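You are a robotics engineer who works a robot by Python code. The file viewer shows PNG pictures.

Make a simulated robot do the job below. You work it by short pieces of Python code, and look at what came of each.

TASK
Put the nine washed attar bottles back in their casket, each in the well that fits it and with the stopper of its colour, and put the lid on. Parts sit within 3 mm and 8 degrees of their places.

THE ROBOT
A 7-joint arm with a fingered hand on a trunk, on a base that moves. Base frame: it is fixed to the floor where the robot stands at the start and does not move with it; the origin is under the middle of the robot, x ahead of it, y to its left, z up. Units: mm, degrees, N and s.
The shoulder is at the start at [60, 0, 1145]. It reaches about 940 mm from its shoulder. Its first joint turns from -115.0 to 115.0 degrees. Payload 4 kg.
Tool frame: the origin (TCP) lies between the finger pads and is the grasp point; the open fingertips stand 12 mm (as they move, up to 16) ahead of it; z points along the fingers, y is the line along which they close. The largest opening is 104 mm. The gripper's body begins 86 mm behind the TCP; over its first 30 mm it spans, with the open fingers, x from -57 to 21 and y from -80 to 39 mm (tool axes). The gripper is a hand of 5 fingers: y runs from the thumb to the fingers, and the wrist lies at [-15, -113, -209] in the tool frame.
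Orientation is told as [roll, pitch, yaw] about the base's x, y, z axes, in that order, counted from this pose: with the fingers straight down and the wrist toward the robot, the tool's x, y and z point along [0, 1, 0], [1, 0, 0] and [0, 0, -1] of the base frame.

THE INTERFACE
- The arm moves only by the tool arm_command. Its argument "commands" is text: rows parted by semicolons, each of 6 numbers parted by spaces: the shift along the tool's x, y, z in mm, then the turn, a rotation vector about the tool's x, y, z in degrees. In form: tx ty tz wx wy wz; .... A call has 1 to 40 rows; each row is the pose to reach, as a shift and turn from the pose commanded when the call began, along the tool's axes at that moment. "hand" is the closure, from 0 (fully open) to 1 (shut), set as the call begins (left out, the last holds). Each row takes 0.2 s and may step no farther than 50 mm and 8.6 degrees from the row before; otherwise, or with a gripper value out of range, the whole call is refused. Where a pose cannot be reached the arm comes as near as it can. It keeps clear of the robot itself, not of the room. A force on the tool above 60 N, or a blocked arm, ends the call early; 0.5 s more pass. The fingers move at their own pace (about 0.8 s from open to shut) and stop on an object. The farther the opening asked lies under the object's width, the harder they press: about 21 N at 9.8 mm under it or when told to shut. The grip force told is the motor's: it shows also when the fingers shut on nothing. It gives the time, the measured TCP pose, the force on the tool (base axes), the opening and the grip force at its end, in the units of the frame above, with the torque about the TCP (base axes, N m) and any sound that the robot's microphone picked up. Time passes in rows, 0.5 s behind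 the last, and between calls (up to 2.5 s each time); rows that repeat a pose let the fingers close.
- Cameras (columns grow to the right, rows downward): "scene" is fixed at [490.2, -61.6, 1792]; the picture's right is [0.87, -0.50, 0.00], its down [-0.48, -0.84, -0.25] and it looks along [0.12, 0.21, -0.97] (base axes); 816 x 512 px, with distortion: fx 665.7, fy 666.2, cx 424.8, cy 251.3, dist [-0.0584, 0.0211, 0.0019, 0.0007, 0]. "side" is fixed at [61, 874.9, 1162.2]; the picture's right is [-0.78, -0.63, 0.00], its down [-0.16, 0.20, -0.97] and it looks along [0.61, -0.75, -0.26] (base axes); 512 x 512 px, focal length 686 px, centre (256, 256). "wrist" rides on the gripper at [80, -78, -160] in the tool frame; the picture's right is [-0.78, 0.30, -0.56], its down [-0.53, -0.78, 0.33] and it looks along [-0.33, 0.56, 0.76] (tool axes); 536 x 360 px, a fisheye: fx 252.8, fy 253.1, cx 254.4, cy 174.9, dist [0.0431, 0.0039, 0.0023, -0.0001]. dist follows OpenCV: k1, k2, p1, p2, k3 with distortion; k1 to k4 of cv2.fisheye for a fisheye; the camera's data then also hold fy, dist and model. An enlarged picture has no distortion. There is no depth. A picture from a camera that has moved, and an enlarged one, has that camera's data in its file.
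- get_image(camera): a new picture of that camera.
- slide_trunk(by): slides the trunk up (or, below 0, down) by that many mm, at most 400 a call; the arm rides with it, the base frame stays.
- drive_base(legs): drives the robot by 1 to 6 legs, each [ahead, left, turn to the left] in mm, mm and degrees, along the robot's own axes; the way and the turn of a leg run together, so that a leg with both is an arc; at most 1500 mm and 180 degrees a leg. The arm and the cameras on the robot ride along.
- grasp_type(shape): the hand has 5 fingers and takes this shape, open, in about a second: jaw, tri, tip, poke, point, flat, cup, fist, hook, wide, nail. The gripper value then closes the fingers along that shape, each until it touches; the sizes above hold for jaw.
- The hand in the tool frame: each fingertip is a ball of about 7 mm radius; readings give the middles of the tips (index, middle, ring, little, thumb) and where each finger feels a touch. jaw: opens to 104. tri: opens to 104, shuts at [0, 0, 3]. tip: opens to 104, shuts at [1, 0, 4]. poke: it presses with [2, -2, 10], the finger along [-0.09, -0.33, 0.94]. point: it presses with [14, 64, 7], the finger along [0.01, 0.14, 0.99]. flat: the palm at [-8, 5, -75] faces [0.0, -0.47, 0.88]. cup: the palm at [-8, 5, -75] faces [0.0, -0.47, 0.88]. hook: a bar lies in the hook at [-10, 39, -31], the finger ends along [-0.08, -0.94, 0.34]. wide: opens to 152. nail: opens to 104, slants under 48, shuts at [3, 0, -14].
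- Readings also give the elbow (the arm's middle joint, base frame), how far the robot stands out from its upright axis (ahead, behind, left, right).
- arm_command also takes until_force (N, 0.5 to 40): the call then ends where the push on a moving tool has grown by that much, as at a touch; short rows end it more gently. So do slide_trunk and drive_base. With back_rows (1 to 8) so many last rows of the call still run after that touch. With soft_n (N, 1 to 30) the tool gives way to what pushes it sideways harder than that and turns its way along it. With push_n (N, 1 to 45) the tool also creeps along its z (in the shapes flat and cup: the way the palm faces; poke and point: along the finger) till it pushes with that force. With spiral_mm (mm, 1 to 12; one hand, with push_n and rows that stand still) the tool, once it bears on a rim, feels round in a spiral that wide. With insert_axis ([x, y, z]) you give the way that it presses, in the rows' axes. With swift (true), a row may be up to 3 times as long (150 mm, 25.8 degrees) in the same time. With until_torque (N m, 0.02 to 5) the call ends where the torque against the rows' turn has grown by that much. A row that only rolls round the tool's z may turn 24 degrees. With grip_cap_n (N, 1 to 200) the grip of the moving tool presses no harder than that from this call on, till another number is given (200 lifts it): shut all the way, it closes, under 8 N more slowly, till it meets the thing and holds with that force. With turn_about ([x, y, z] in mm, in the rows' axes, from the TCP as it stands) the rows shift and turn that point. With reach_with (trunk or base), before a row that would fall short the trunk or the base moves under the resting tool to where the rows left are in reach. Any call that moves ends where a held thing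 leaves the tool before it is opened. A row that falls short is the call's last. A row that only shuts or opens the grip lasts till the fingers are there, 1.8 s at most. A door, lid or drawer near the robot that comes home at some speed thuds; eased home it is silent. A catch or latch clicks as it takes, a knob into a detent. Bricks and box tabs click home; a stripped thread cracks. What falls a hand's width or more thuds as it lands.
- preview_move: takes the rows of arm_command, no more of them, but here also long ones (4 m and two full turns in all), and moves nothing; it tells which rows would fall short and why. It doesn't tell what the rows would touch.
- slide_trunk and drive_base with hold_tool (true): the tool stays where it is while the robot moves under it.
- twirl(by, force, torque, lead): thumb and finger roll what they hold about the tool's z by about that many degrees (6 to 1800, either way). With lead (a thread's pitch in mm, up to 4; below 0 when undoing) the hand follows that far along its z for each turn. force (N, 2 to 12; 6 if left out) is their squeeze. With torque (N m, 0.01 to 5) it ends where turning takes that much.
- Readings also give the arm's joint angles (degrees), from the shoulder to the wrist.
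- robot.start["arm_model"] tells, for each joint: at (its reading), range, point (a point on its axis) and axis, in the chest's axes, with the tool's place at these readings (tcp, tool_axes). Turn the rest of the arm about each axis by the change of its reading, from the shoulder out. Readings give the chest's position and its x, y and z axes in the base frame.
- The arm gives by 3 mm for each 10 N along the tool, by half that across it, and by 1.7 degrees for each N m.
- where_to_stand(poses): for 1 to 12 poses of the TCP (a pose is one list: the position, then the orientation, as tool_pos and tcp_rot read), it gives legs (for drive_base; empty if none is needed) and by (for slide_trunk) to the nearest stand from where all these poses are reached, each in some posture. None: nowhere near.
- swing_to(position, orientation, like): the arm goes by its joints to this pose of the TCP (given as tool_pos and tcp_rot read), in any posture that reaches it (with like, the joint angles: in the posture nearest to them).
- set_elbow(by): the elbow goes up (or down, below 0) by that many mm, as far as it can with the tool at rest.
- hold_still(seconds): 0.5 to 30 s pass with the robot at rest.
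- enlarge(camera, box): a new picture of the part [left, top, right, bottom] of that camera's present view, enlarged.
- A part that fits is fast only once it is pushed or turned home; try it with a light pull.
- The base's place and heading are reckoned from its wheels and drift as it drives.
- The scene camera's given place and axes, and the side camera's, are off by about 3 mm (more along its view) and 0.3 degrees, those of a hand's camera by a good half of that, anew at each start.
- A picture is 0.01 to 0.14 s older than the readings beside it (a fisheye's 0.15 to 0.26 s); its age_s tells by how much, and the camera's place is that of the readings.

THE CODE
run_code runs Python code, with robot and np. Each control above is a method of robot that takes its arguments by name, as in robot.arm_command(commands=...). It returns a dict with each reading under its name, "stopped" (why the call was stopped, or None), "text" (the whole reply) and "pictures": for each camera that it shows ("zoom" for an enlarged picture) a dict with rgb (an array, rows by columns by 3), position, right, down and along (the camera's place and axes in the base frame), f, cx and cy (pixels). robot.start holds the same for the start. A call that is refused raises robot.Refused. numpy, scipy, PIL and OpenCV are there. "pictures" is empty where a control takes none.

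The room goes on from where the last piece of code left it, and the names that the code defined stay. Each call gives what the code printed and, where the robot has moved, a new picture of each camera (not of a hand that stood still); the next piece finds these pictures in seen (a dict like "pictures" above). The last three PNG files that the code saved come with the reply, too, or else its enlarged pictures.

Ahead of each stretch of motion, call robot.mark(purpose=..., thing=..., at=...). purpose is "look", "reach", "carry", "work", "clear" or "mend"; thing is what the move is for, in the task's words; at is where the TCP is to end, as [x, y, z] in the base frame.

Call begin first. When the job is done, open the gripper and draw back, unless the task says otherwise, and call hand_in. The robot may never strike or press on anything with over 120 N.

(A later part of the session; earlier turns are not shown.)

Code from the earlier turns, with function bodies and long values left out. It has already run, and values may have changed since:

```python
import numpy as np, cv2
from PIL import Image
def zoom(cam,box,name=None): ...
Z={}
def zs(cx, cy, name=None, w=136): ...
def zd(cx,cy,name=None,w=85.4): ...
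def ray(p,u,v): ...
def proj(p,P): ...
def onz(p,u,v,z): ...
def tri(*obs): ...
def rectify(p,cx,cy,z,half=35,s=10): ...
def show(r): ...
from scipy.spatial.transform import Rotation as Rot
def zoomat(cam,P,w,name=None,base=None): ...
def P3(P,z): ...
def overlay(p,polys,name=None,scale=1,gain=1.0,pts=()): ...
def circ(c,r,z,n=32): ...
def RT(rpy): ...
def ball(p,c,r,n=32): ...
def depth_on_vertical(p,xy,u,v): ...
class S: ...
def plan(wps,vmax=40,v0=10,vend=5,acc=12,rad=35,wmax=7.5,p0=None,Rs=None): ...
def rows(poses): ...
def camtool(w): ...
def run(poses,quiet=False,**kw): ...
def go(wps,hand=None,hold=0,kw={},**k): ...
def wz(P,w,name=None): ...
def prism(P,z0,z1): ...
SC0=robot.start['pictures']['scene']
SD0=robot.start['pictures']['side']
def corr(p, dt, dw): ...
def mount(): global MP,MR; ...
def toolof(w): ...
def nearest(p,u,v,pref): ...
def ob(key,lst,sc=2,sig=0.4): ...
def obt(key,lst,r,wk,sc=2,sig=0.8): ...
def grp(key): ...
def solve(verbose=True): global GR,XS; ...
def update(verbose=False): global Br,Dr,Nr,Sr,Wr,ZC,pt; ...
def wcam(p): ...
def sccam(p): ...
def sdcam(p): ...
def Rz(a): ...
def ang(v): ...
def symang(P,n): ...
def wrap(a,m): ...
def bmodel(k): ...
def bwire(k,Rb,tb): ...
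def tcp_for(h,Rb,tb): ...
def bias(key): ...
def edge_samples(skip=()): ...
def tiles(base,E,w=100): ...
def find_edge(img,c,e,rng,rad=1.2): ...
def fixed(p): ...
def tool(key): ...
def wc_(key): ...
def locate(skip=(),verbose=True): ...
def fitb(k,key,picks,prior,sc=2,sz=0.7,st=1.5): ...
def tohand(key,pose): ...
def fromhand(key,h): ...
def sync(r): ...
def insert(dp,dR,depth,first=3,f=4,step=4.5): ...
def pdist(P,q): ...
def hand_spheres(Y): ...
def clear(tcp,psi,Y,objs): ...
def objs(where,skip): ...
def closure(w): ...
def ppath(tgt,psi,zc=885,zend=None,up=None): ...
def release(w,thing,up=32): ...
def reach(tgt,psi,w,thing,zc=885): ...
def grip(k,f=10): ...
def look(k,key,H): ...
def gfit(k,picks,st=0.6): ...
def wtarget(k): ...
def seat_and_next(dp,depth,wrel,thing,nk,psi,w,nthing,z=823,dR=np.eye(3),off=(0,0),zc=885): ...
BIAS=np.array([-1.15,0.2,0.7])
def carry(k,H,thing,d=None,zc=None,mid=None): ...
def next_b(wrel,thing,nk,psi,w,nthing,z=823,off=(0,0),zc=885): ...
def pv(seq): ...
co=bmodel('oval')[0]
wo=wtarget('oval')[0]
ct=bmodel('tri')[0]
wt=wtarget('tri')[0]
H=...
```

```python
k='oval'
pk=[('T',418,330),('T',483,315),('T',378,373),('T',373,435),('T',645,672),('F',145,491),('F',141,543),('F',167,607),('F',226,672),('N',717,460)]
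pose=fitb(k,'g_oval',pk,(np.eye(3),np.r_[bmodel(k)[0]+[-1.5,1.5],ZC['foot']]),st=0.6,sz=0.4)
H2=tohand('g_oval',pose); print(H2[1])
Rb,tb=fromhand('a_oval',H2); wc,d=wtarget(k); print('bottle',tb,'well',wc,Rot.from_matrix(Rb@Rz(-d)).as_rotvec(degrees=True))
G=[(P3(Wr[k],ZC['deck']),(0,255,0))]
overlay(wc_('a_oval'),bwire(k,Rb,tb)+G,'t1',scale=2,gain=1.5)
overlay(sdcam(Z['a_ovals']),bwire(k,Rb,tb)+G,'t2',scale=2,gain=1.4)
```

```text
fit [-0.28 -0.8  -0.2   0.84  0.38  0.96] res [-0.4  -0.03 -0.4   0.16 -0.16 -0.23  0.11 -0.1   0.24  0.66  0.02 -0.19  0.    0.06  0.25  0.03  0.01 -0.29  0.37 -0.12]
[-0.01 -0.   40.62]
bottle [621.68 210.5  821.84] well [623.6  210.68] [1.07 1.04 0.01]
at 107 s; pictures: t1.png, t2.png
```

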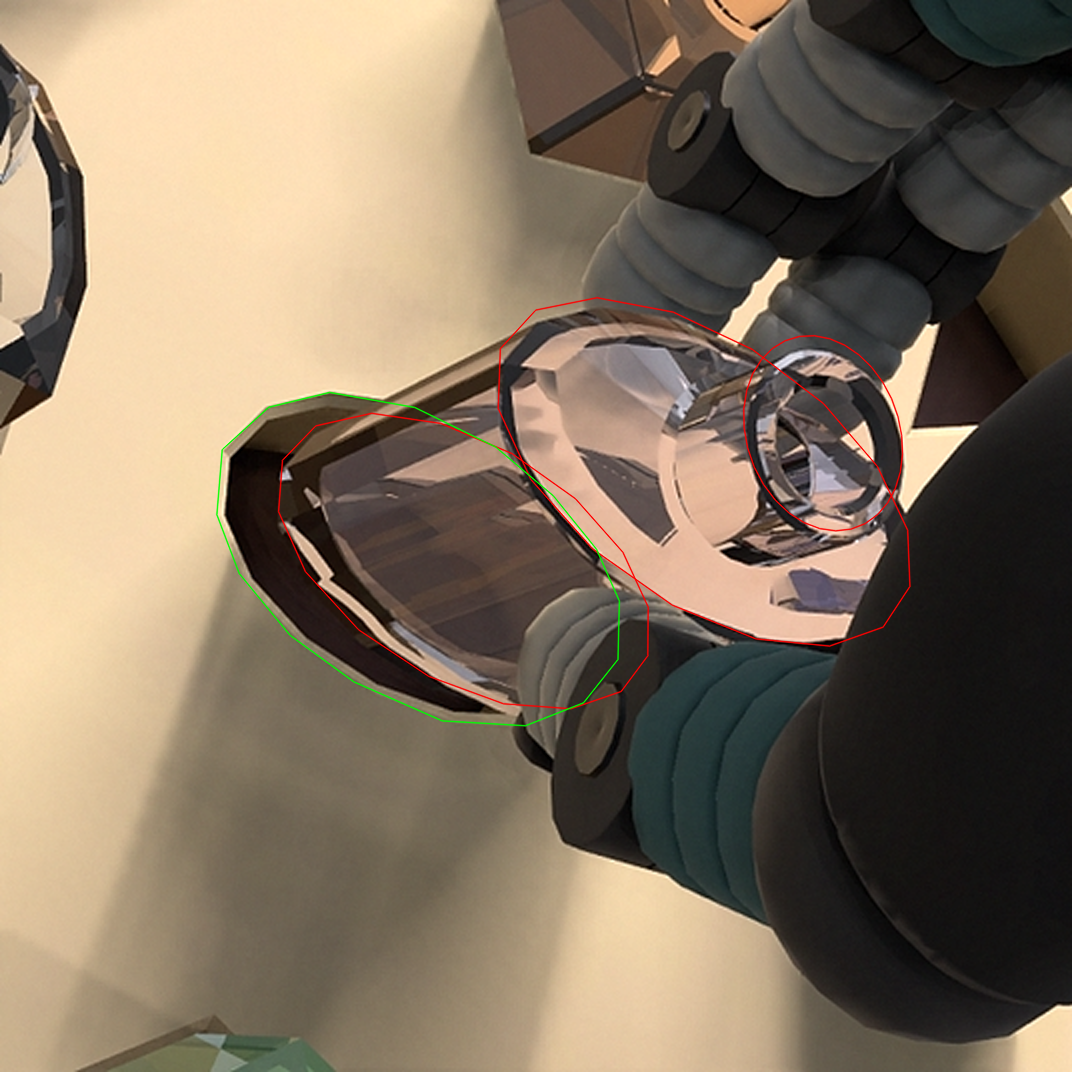

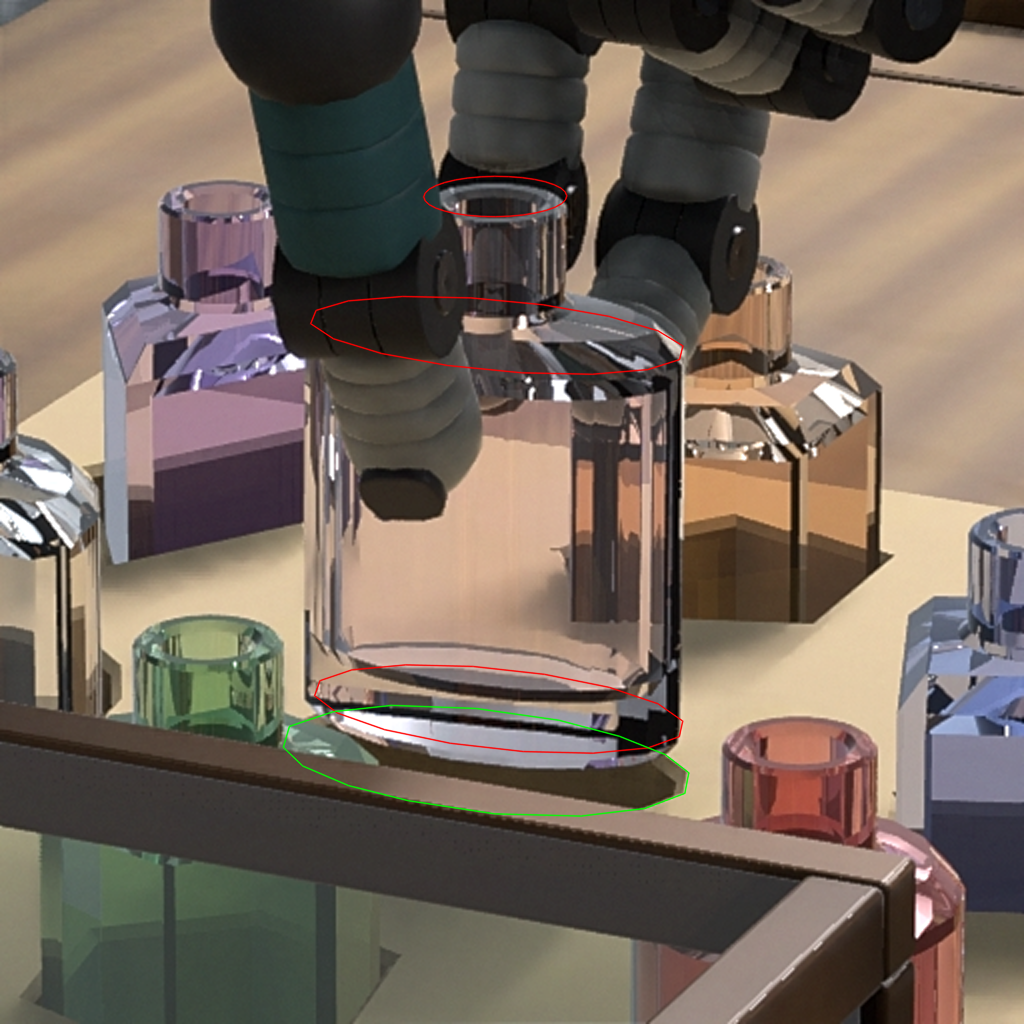

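```python
pk=[('T',537,322),('T',600,309),('T',501,362),('T',497,422),('F',284,471),('F',279,524),('F',302,585),('F',357,643),('N',823,447)]
Rb2,tb2=fitb(k,'a_oval',pk,(Rb,tb+[-0.7,0.7,0]),st=0.6,sz=0.4)
print(tb2,wc,Rot.from_matrix(Rb2@Rz(-d)).as_rotvec(degrees=True))
def correction(key,Rb,tb,k,gain=0.8):
    wc,d=wtarget(k); rv=Rot.from_matrix(Rb@Rz(-d)).as_rotvec(degrees=True)
    dR=Rot.from_rotvec(-rv*[gain,gain,1],degrees=True).as_matrix(); p,_=tool(key)
    foot=p+dR@(tb-p); return wc-foot[:2],dR
dp,dR=correction('a_oval',Rb2,tb2,k); print(dp,Rot.from_matrix(dR).as_rotvec(degrees=True))
```

```text
fit [-0.13  0.44 -0.    0.06  0.18 -0.93] res [-0.04  0.07 -0.18  0.23 -0.05 -0.12  0.06 -0.15 -0.12  0.09 -0.09 -0.07  0.24 -0.12 -0.01  0.    0.17  0.06]
[620.75 211.69 821.84] [623.6  210.68] [ 1.14  1.21 -0.92]
[ 2.18 -0.34] [-0.91 -0.97  0.92]
at 107 s; pictures: none, as the robot has not moved
```

```python
r=insert(dp-[0.3,0.22],dR,29.0,first=2)
if not r['stopped'] and r['force'][2]<3.5:
    r=release(34,'pink oval bottle')
    c,P=bmodel('tri')
    r=reach(np.r_[c,842.3]+RT([0,0,-20])@[0,0.5,0],-20,32,'yellow triangular bottle',zc=890)
    z=wz([np.r_[c,835]],110); Z['p_tri']=z
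    tp,tR=tool('p_tri');tips=tp+np.array(r['fingertips'])@tR.T
    overlay(wc_('p_tri'),bwire('tri',np.eye(3),np.r_[c,ZC['foot']]),'t1',scale=2,gain=1.4)
    z=zoomat('side',[np.r_[c,825]],86); overlay(sdcam(z),bwire('tri',np.eye(3),np.r_[c,ZC['foot']]),'t2',scale=2,gain=1.4)
```

```text
cmd [626.51 210.49 831.95] [  0.16  -0.63 -75.65] n 9
   {'stopped': None, 'time_s': 109.0, 'tool_pos': [624.3, 210.7, 833.5], 'tcp_rot': [0.3, -0.5, -75.7], 'force': [-1.1, 0.5, 0.5], 'moment': [0.03, -0.01, 0.0], 'gripper_width': 20.9, 'gripper_force': 10.1, 'fingertips': [[8.0, 15.1, 3.6], [-8.6, 16.5, 3.0], [-24.6, -3.9, -65.9], [-37.2, -4.5, -70.7], [0.4, -18.1, 3.4]], 'touch': [[6.8, 11.6, 3.8], [-9.0, 11.7, 2.8], None, None, [-0.8, -12.9, 3.3]], "joints allow a turn about the tool's z of": [250.0, -40.0]}
cmd [573.23  -4.1  841.6 ] [ -0.  -0. -20.] n 13
   {'stopped': None, 'time_s': 114.5, 'tool_pos': [571.1, -4.3, 842.4], 'tcp_rot': [0.0, 0.2, -19.8], 'force': [0.7, -0.3, 0.4], 'moment': [0.0, -0.02, -0.02], 'gripper_width': 33.2, 'gripper_force': 0.3, 'fingertips': [[8.0, 22.6, 4.0], [-8.9, 22.8, 3.6], [-26.2, -6.8, -55.0], [-36.0, -8.4, -60.8], [0.5, -23.3, 3.4]], "joints allow a turn about the tool's z of": [30.0, -350.0]}
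[5.2, 43.1, -5.0, 132.9, 7.2, -32.3, 4.8]
at 115 s; pictures: scene, wrist, side, t1.png, t2.png
```

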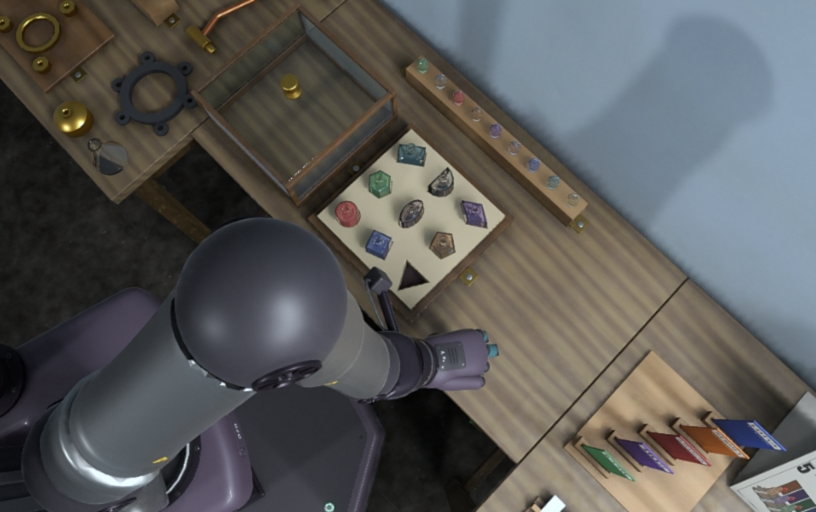

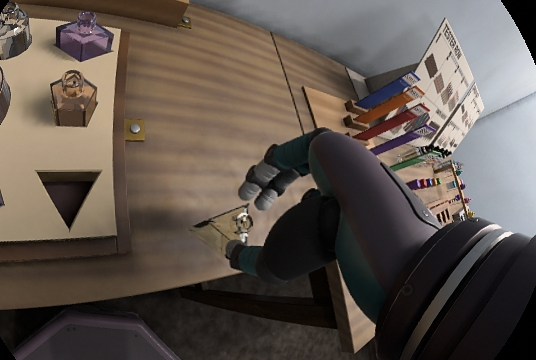

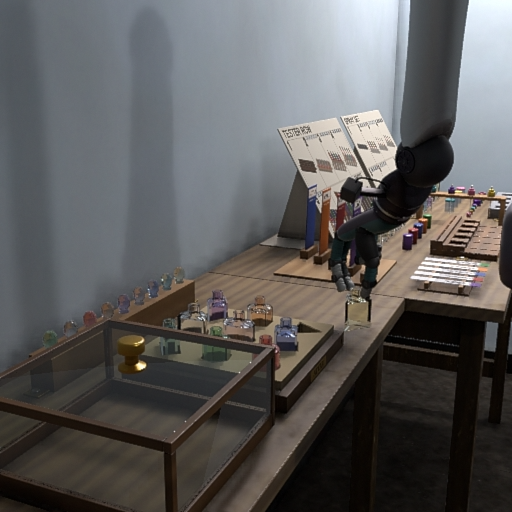

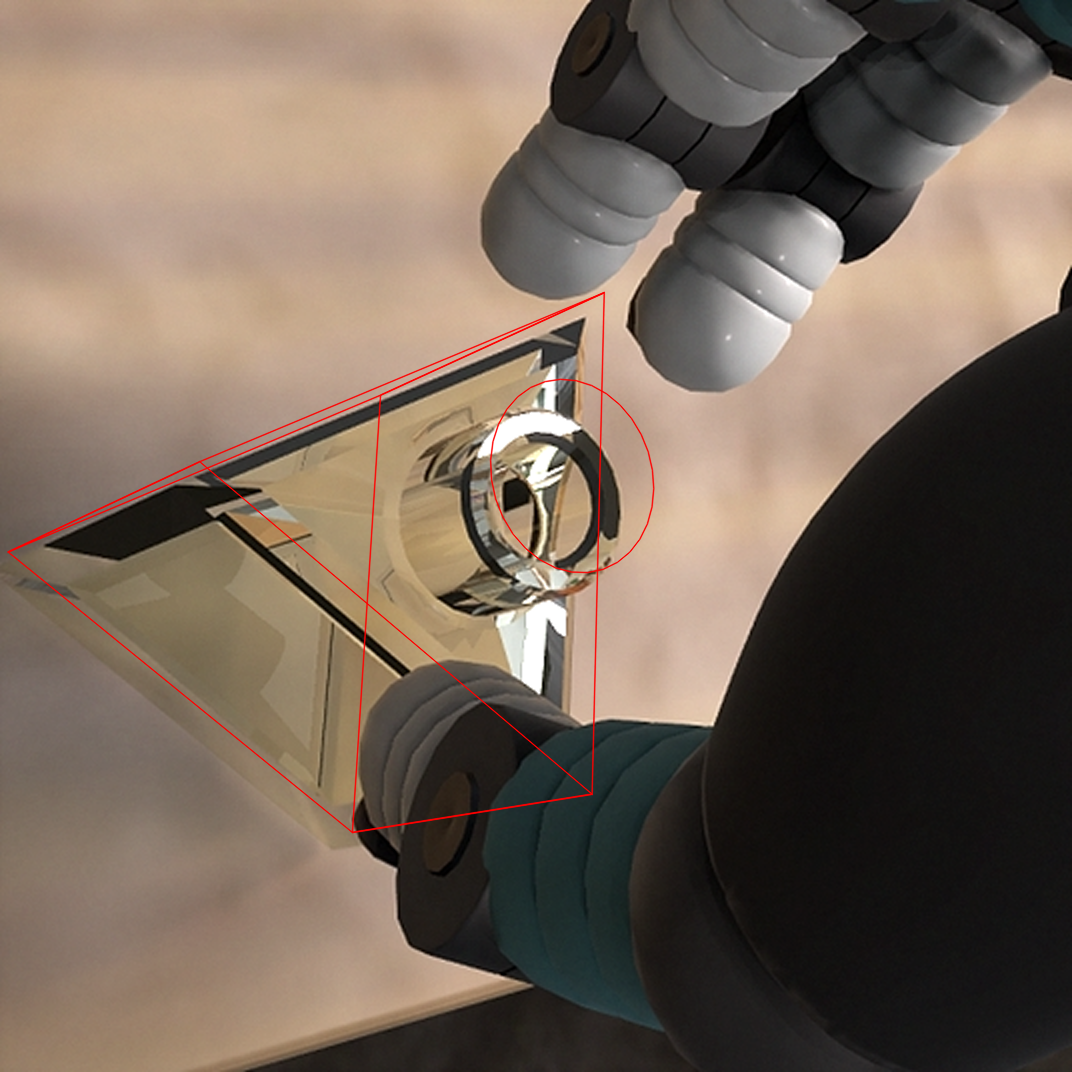

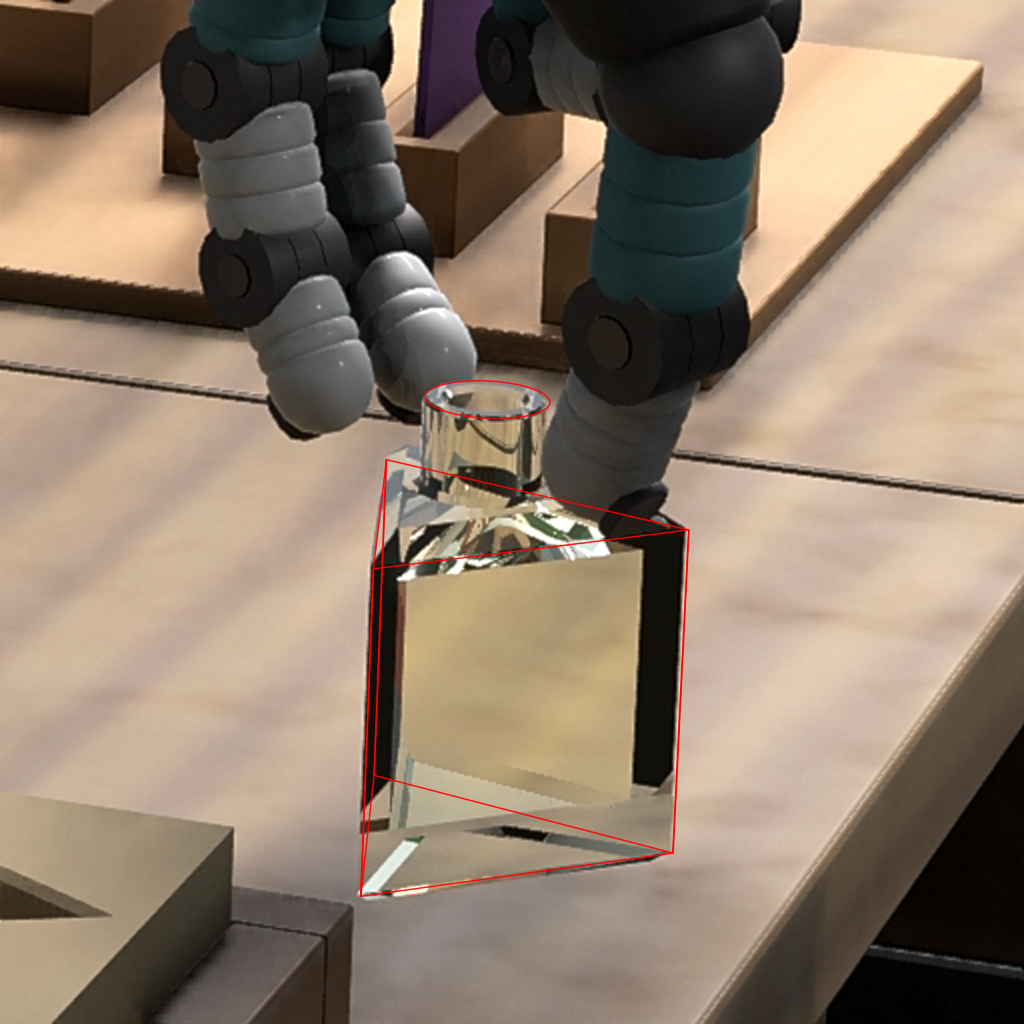

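```python
r=run([(S.p,S.R)]*3,hand=1.0,grip_cap_n=10)
key='g_tri'; Z[key]=wz([np.r_[S.p[:2],S.p[2]-18]],115); locate(skip=('sq','rect','round','hex','half','rh','pent','oval')); print(tool(key)[0]-S.p)
overlay(wc_(key),bwire('tri',np.eye(3),np.r_[c,ZC['foot']]),'t1',scale=2,gain=1.4)
z=zoomat('side',[np.r_[c,825]],86); overlay(sdcam(z),bwire('tri',np.eye(3),np.r_[c,ZC['foot']]),'t2',scale=2,gain=1.4)
```

```text
cmd [573.23  -4.1  841.6 ] [ -0.  -0. -20.] n 3
   {'stopped': None, 'time_s': 116.9, 'tool_pos': [571.0, -4.2, 842.2], 'tcp_rot': [0.0, 0.1, -19.9], 'force': [0.5, -0.6, 1.4], 'mean force': [0.02, -0.13, 0.24], 'moment': [0.01, -0.01, 0.02], 'gripper_width': 6.6, 'gripper_force': 7.2, 'fingertips': [[9.5, 10.2, 4.2], [-7.6, 9.9, 3.9], [-24.7, -7.0, -61.8], [-36.2, -7.0, -68.3], [1.3, -12.6, 3.5]], 'touch': [[5.2, 6.1, 4.6], [-4.3, 6.0, 4.9], None, None, [0.5, -7.3, 3.2]], "joints allow a turn about the tool's z of": [30.0, -350.0]}
locate [ 0.97 -0.39  1.12 -0.01 -0.05  0.12] n 82 inl 63 med 0.23 {'deck': 40, 'rect': 0, 'hex': 0, 'half': 0, 'sq': 0, 'rh': 0, 'pent': 0, 'tri': 23, 'round': 0, 'oval': 0}
[-0.97 -0.59  0.84]
at 117 s; pictures: scene, wrist, side, t1.png, t2.png
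```

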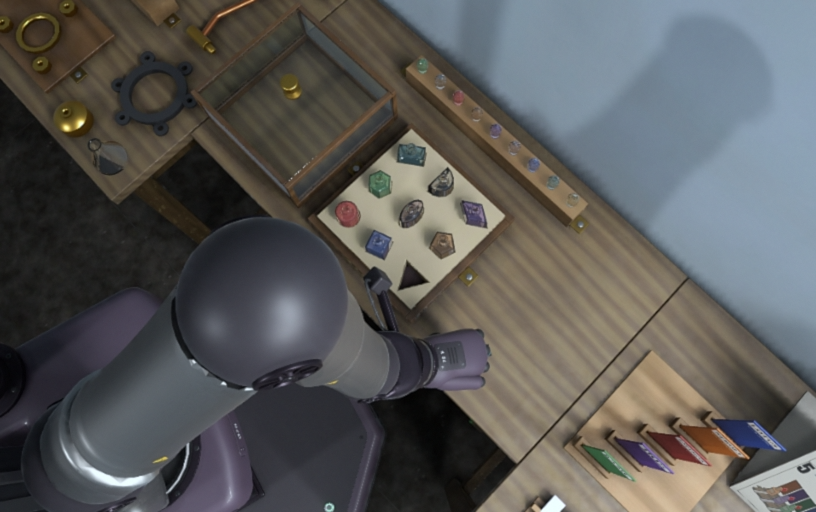

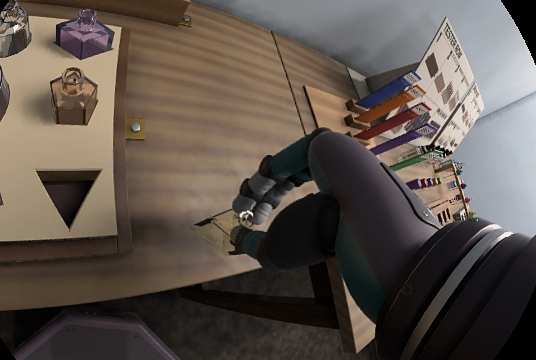

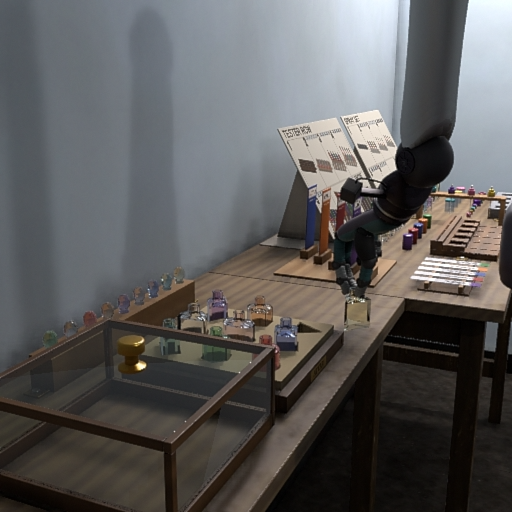

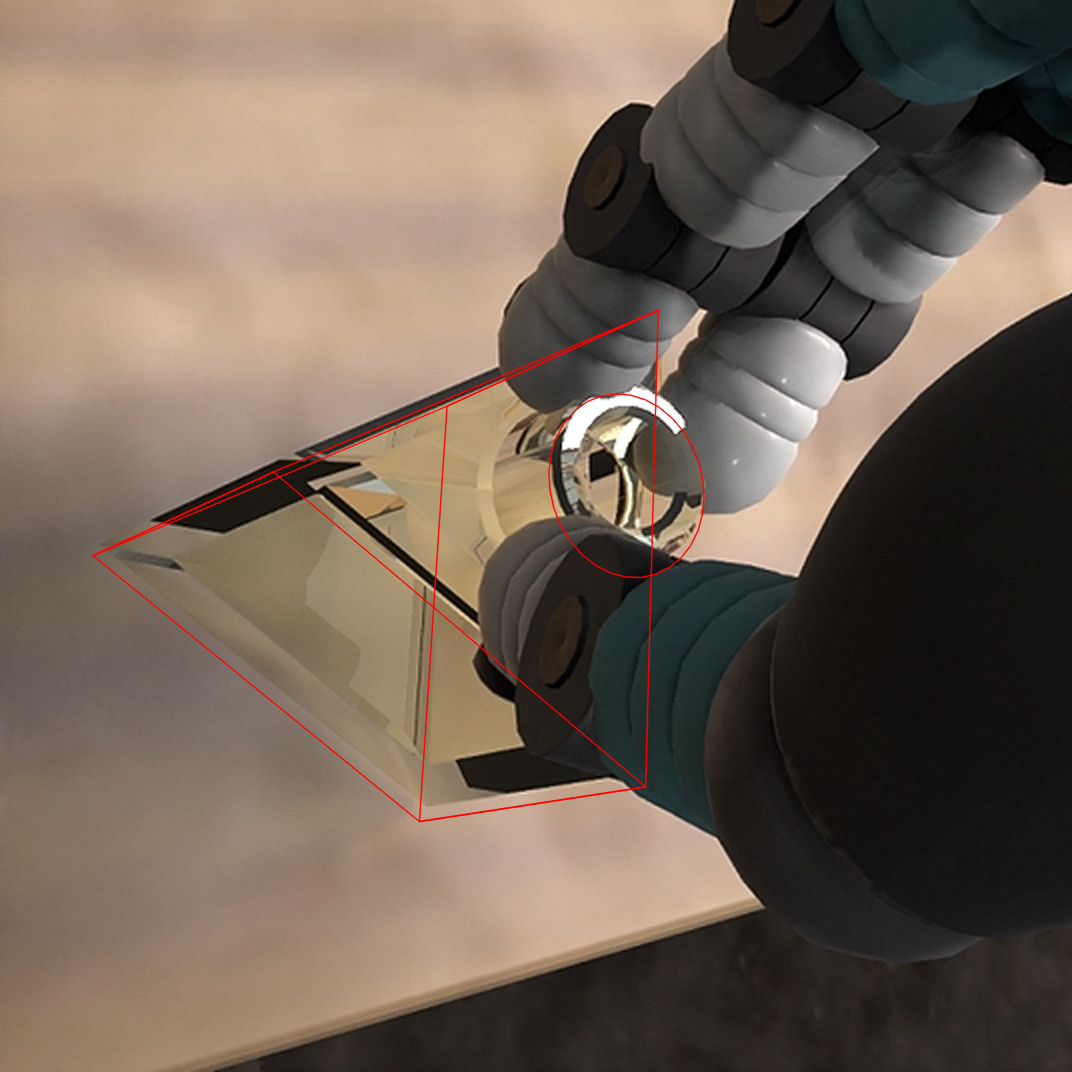

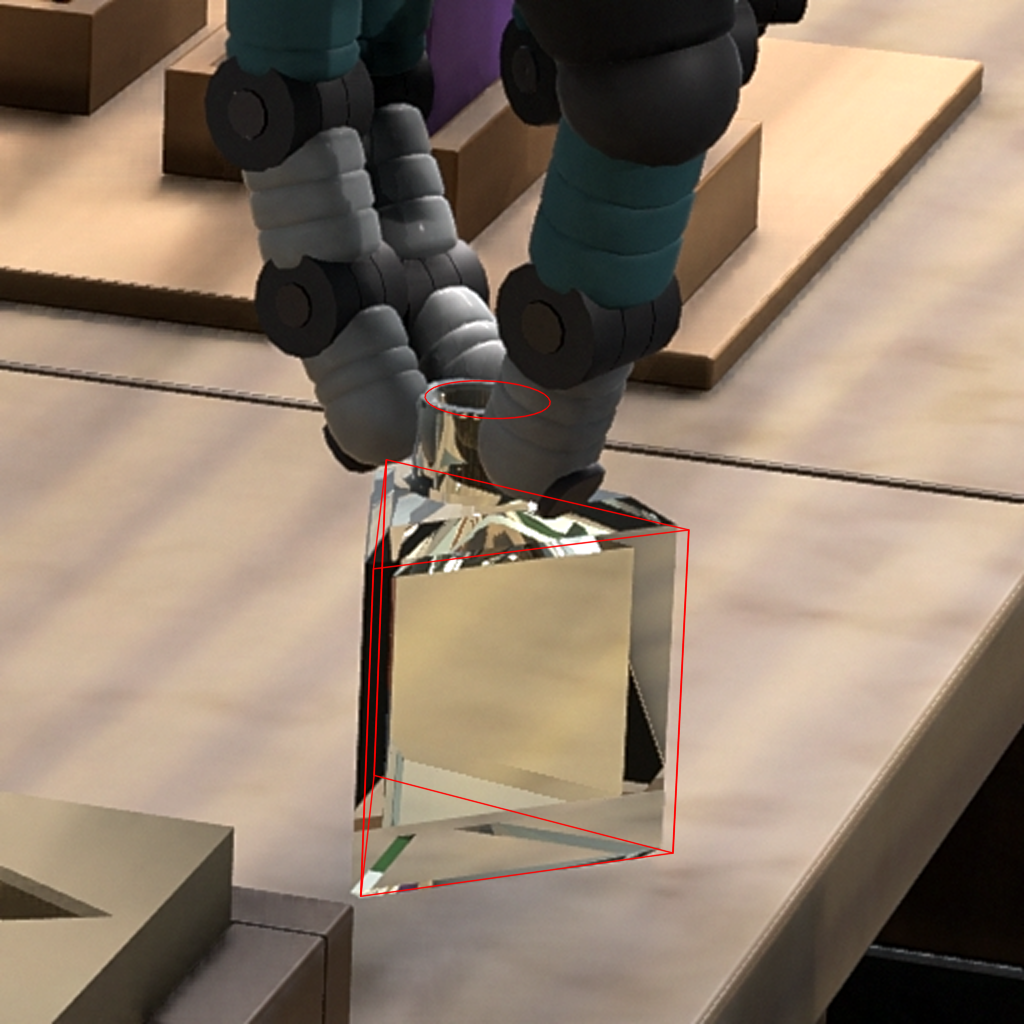

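```python
H=gfit('tri',[('F',101,544),('F',424,806),('T',282,459),('N',627,476)])
carry('tri',H,'yellow triangular bottle',zc=912)
```

```text
fit [ 1.15 -0.59 -0.22 -0.24 -0.42 -0.06] res [-0.08 -0.16  0.04  0.2  -0.36  0.14  0.45 -0.19]
in hand [ 0.49  0.66 60.41]
cmd [576.49 126.77 880.84] [  0.06   0.48 -34.76] n 11
   {'stopped': None, 'time_s': 119.8, 'tool_pos': [574.7, 125.7, 880.2], 'tcp_rot': [-0.1, 0.5, -34.7], 'force': [0.2, 0.4, -0.3], 'moment': [0.0, 0.01, -0.04], 'gripper_width': 7.1, 'gripper_force': 7.2, 'fingertips': [[9.5, 10.2, 4.2], [-8.1, 9.4, 4.0], [-24.4, -5.2, -65.3], [-36.7, -4.7, -70.3], [1.3, -12.6, 3.5]], 'touch': [[6.0, 5.9, 4.3], [-5.8, 5.8, 3.3], None, None, [0.5, -7.5, 2.7]], "joints allow a turn about the tool's z of": [0.0, 0.0]}
[-49.9, 40.2, -30.6, 129.2, 77.5, -13.2, -15.8]
locate [1.32 0.14 0.11 0.06 0.02 0.15] n 194 inl 151 med 0.21 {'deck': 58, 'rect': 11, 'hex': 11, 'half': 13, 'sq': 5, 'rh': 10, 'pent': 7, 'tri': 24, 'round': 4, 'oval': 8}
tool-cmd [-1.14 -0.18  0.93] bottle [575.62 127.   821.35] well [575.78 127.34] [0.03 0.15 0.05]
at 120 s; pictures: scene, wrist, side, t1.png, t2.png
```

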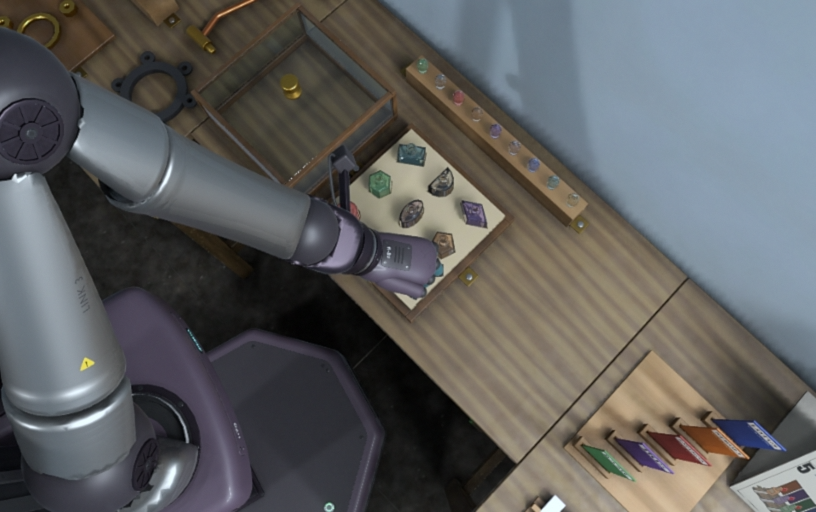

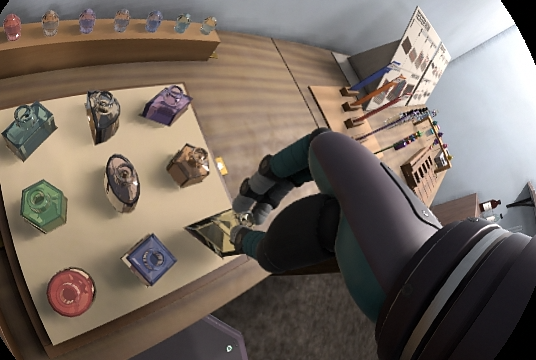

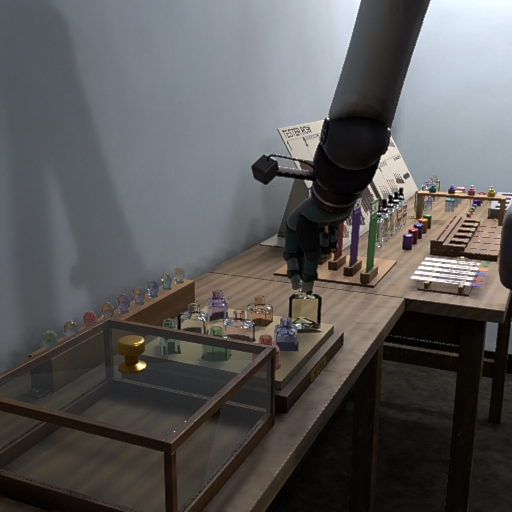

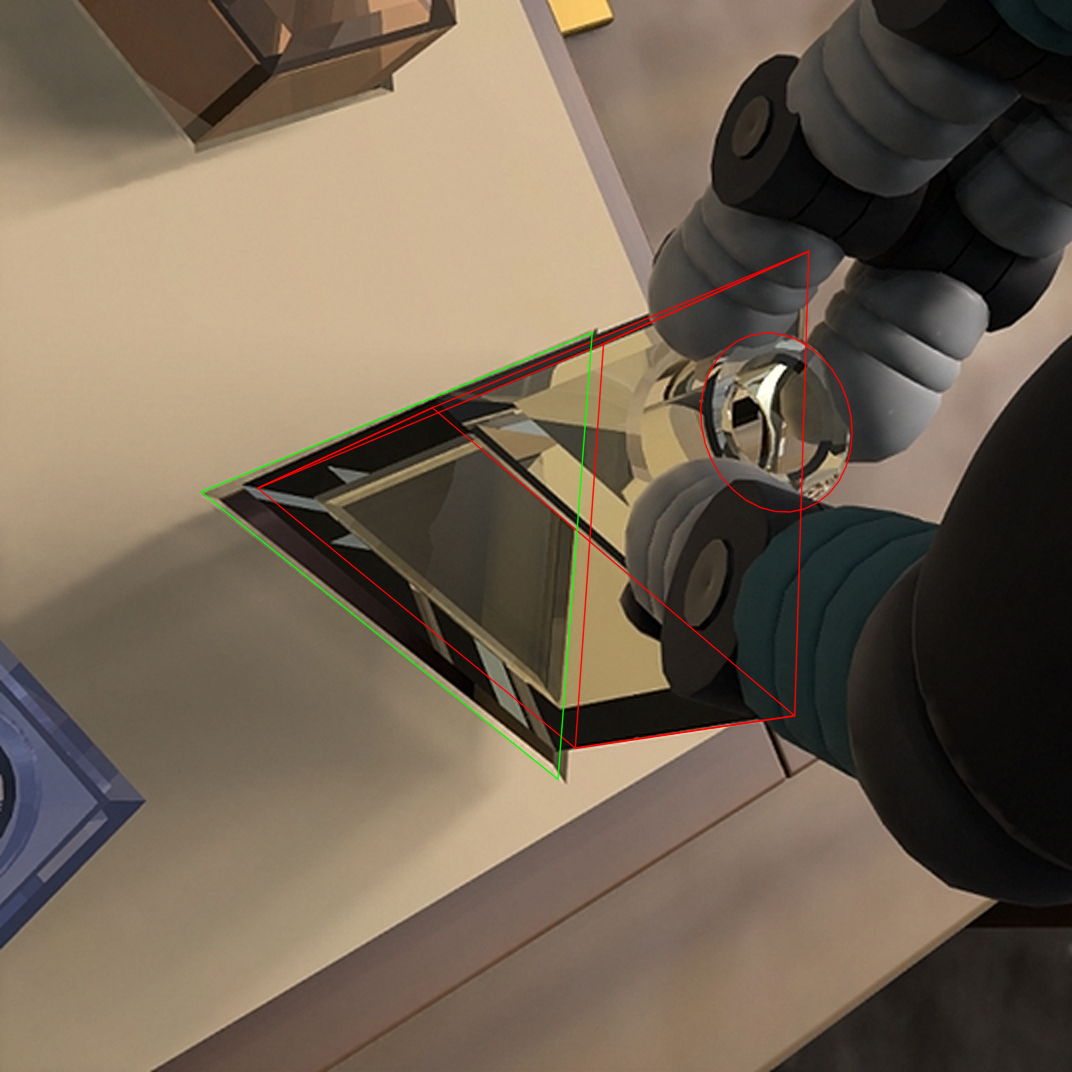

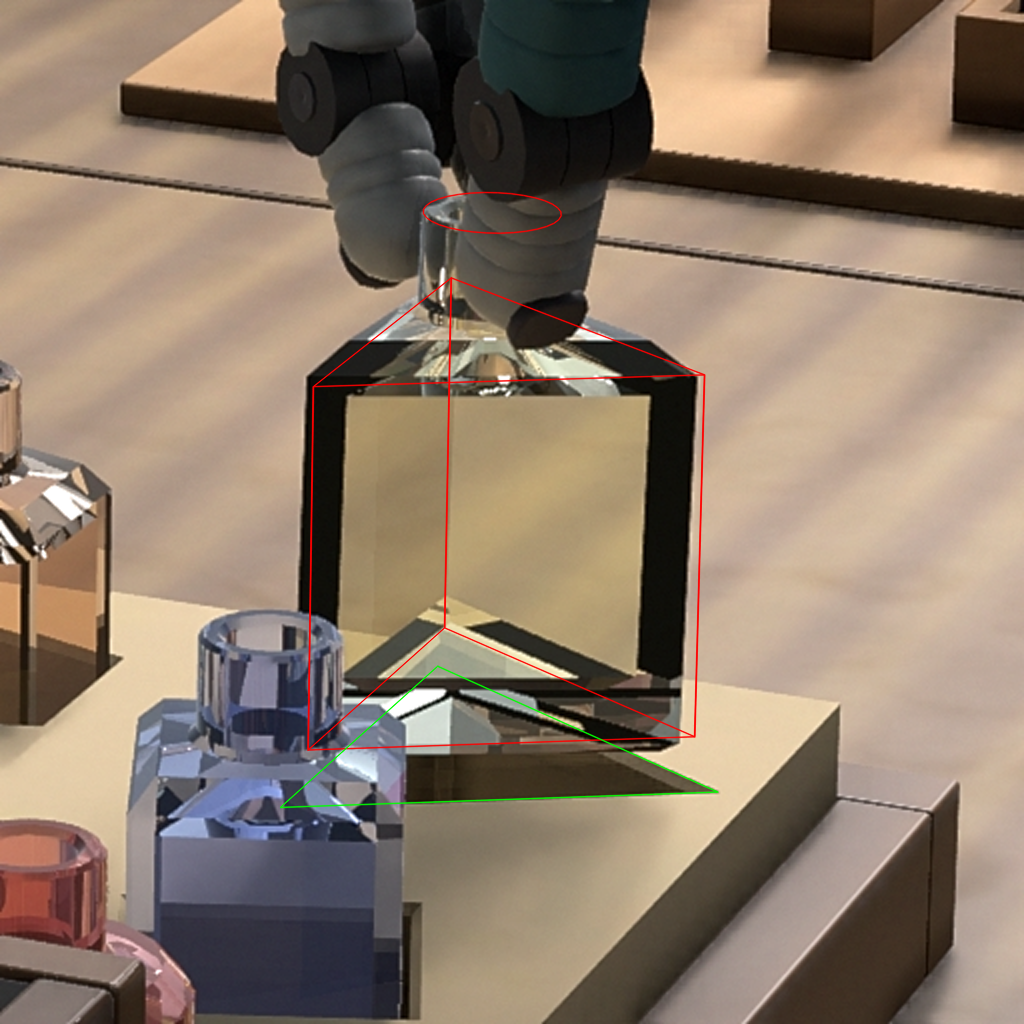

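```python
k='tri'; Rb,tb=fromhand('a_tri',H)
Rb2,tb2=fitb(k,'a_tri',[('F',243,486),('F',566,750),('N',777,421)],(Rb,tb),st=1.5,sz=0.3)
wc,d=wtarget(k); print(tb2,wc,Rot.from_matrix(Rb2@Rz(-d)).as_rotvec(degrees=True))
dp,dR=correction('a_tri',Rb2,tb2,k); print(dp,Rot.from_matrix(dR).as_rotvec(degrees=True))
dp=dp+[0,-0.3]
t=robot.preview_move(commands=rows([(S.p+np.r_[dp,-2],dR@S.R),(S.p+np.r_[dp,-29],dR@S.R)]))['text'];print(t)
if 'every row' in t and np.linalg.norm(dp)<3: r=insert(dp,dR,29.0,first=2)
```

```text
fit [ 0.07  0.67  0.08  1.13 -0.11  0.15] res [ 0.34  0.2  -0.28 -0.14 -0.1  -0.04]
[575.76 128.4  821.44] [575.78 127.34] [1.16 0.05 0.2 ]
[-0.02 -0.08] [-0.93 -0.04 -0.2 ]
every row is in reach
fingertips at the last pose, as now bent (base frame): [[588.0, 128.0, 848.0], [578.0, 114.0, 848.0], [557.0, 109.0, 917.0], [550.0, 99.0, 923.0], [566.0, 134.0, 849.0]]
cmd [576.47 126.4  851.84] [ -0.68  -0.08 -34.96] n 9
   {'stopped': None, 'time_s': 122.0, 'tool_pos': [573.7, 127.9, 853.0], 'tcp_rot': [-0.6, -0.1, -34.6], 'force': [-1.1, 1.4, 0.9], 'moment': [0.03, 0.02, -0.03], 'gripper_width': 7.8, 'gripper_force': 6.9, 'fingertips': [[9.5, 10.2, 4.2], [-9.4, 9.4, 4.1], [-24.4, -5.2, -65.3], [-36.7, -4.7, -70.3], [1.3, -12.6, 3.5]], 'touch': [[4.5, 6.3, 3.5], [-5.0, 5.7, 3.8], None, None, [-0.1, -6.8, 3.5]], "joints allow a turn about the tool's z of": [0.0, -80.0]}
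at 122 s; pictures: scene, wrist, side
```

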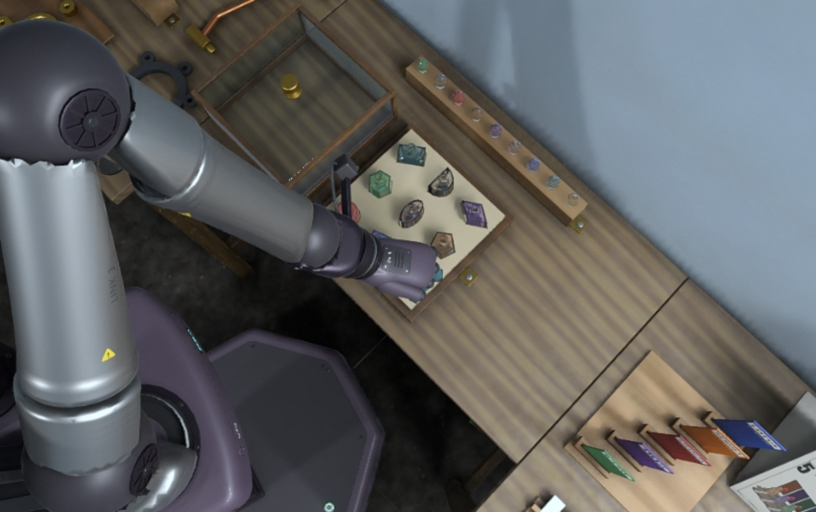

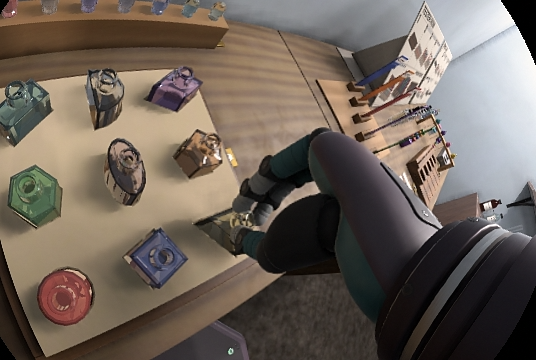

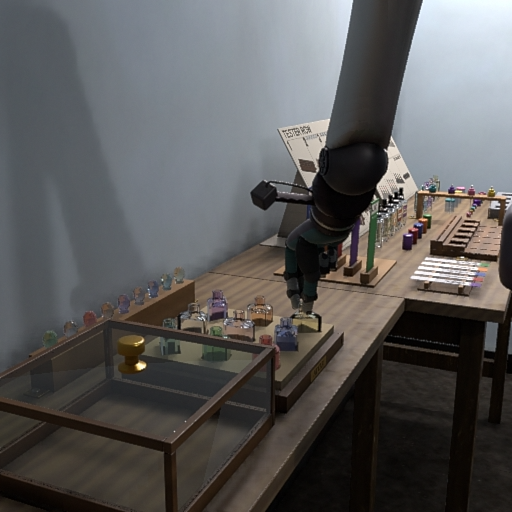

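```python
nrm=np.array([np.cos(np.radians(15.3)),np.sin(np.radians(15.3)),0])
X,e=tri((sccam(SC0),601,85),(sdcam(SD0),124,158)); print('shadow',X,e,X@nrm)
print('stoppers',[round(Sr[i]@nrm,1) for i in Sr],[Sr[i] for i in Sr])
print('table rear',[onz(sccam(Z[k]),u,v,ZC['foot'])@nrm for k,u,v in [('r2',300,0),('r2',816,457),('r3',320,0),('r3',816,440)]])
def crop(p,box,s):
    return cv2.resize(p['rgb'][box[1]:box[3],box[0]:box[2]],None,fx=s,fy=s,interpolation=cv2.INTER_CUBIC)
a=crop(SC0,(560,45,680,165),4);b=crop(SD0,(80,110,200,230),4)
st=lambda x:cv2.normalize(cv2.GaussianBlur(x.mean(2),(0,0),3),None,0,255,cv2.NORM_MINMAX).astype(np.uint8)
Image.fromarray(np.hstack([st(a),st(b)])).save('t1.png')
z=zoomat('side',[S.p+[0,0,25]],110); Z['h3']=z
z=zoomat('scene',[S.p+[0,0,30]],136); Z['h4']=z
tp=S.p+BIAS
grid=[(np.array([tp+S.R@[x,y,-35] for x in(-30,30)]),(255,255,0)) for y in(0,20,30,40,50)]
overlay(sccam(z),grid,'t2',gain=1.5)
```

```text
shadow [ 884.2   177.96 1036.42] [1.3, 1.3] 899.8256089683068
stoppers [np.float64(842.2), np.float64(842.5), np.float64(842.3), np.float64(842.2), np.float64(841.2), np.float64(841.5), np.float64(841.7), np.float64(841.9), np.float64(841.7)] [array([760.42, 412.2 , 851.96]), array([771.11, 373.94, 851.96]), array([781.38, 335.68, 851.96]), array([791.88, 297.04, 851.96]), array([801.39, 258.62, 851.96]), array([812.11, 220.51, 851.96]), array([822.8 , 182.19, 851.96]), array([833.44, 144.1 , 851.96]), array([843.72, 105.75, 851.96])]
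table rear [np.float64(898.4148463227812), np.float64(897.984515449475), np.float64(898.6486905007583), np.float64(898.0833646312735)]
at 122 s; pictures: t1.png, t2.png
```

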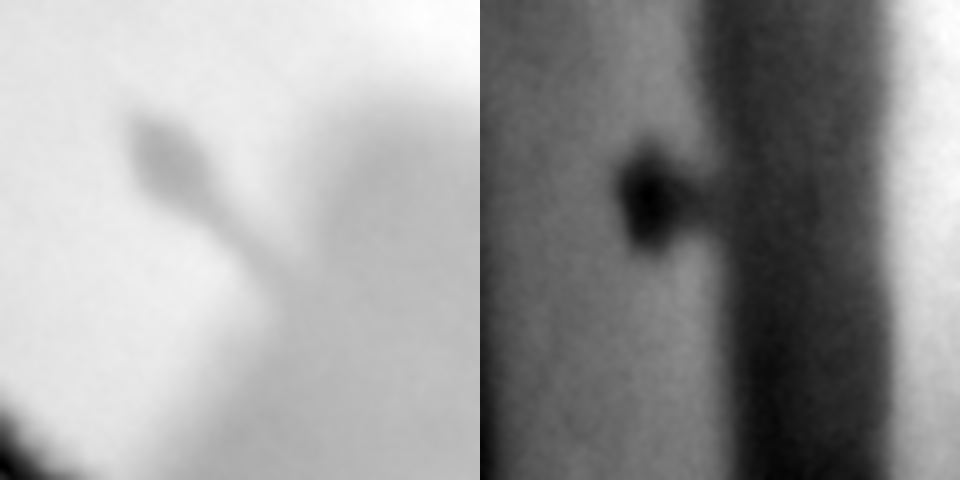

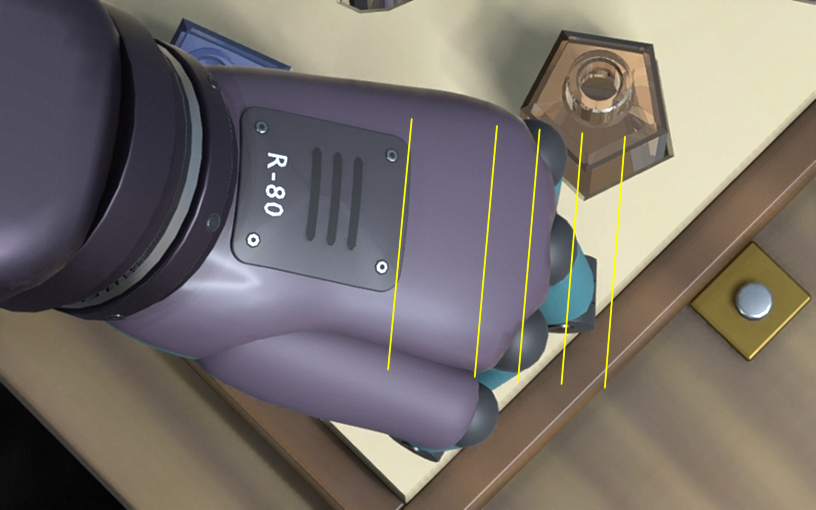

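```python
PSI=-10
def settle(ps): 
    p,R=ps[-1]; q=ps[-2][0]; d=(q-p)/np.linalg.norm(q-p)
    return ps[:-1]+[(p+d*1.0,R),(p,R)]
def goto(wps,hand=None,kw={},**k):
    ps=settle(plan(wps,**k))
    t=robot.preview_move(commands=rows(ps))['text']
    assert 'every row is in reach' in t,t
    a=dict(kw)
    if hand is not None: a['hand']=hand
    r=run(ps,**a); print(r['joint angles']); return r
ZR=825.7
def swire(R,t,plug=9):
    # t: middle of the collar's underside
    return [circ((0,0),r_,z_,20)@R.T+t for r_,z_ in[(4.6,26.3),(9.15,18.7),(9.15,10.1),(7.5,0),(4.5,-plug)]]
r=release(26,'yellow triangular bottle',up=25)
tgt=np.r_[Sr[9][:2],843.7]+RT([0,0,PSI])@[-0.3,-0.3,0]
robot.mark(purpose='reach',thing='yellow stopper',at=tgt.round().tolist())
t=tgt-BIAS
r=goto([(S.p+[15,0,15],S.R),(np.r_[t[:2],895],PSI),(t+[0,0,22],PSI)],rad=15,v0=18,vend=3,acc=8)
Z['p9']=wz([tgt],110)
overlay(wc_('p9'),swire(np.eye(3),np.r_[Sr[9][:2],ZR])[:4],'t1',scale=2,gain=1.3)
z=zoomat('scene',[tgt+[20,0,50]],136); Image.fromarray(np.clip(z['rgb']*1.4,0,255).astype(np.uint8)).save('t2.png')
print(tool('p9')[0]-S.p)
```

```text
cmd [844.52 105.3  865.  ] [ -0.  -0. -10.] n 13
   {'stopped': None, 'time_s': 127.3, 'tool_pos': [844.4, 106.7, 864.9], 'tcp_rot': [0.1, 0.0, -10.0], 'force': [0.0, -0.3, -0.3], 'moment': [0.0, 0.02, 0.0], 'gripper_width': 25.9, 'gripper_force': 0.0, 'fingertips': [[8.9, 20.4, 4.3], [-8.7, 19.6, 3.6], [-25.2, -7.3, -54.9], [-36.4, -7.5, -62.6], [0.8, -20.6, 2.8]], "joints allow a turn about the tool's z of": [0.0, -110.0]}
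[-29.5, 65.3, -39.9, 80.5, 77.2, 17.6, -39.4]
[-1.5   0.11 -0.11]
at 127 s; pictures: scene, wrist, side, t1.png, t2.png
```

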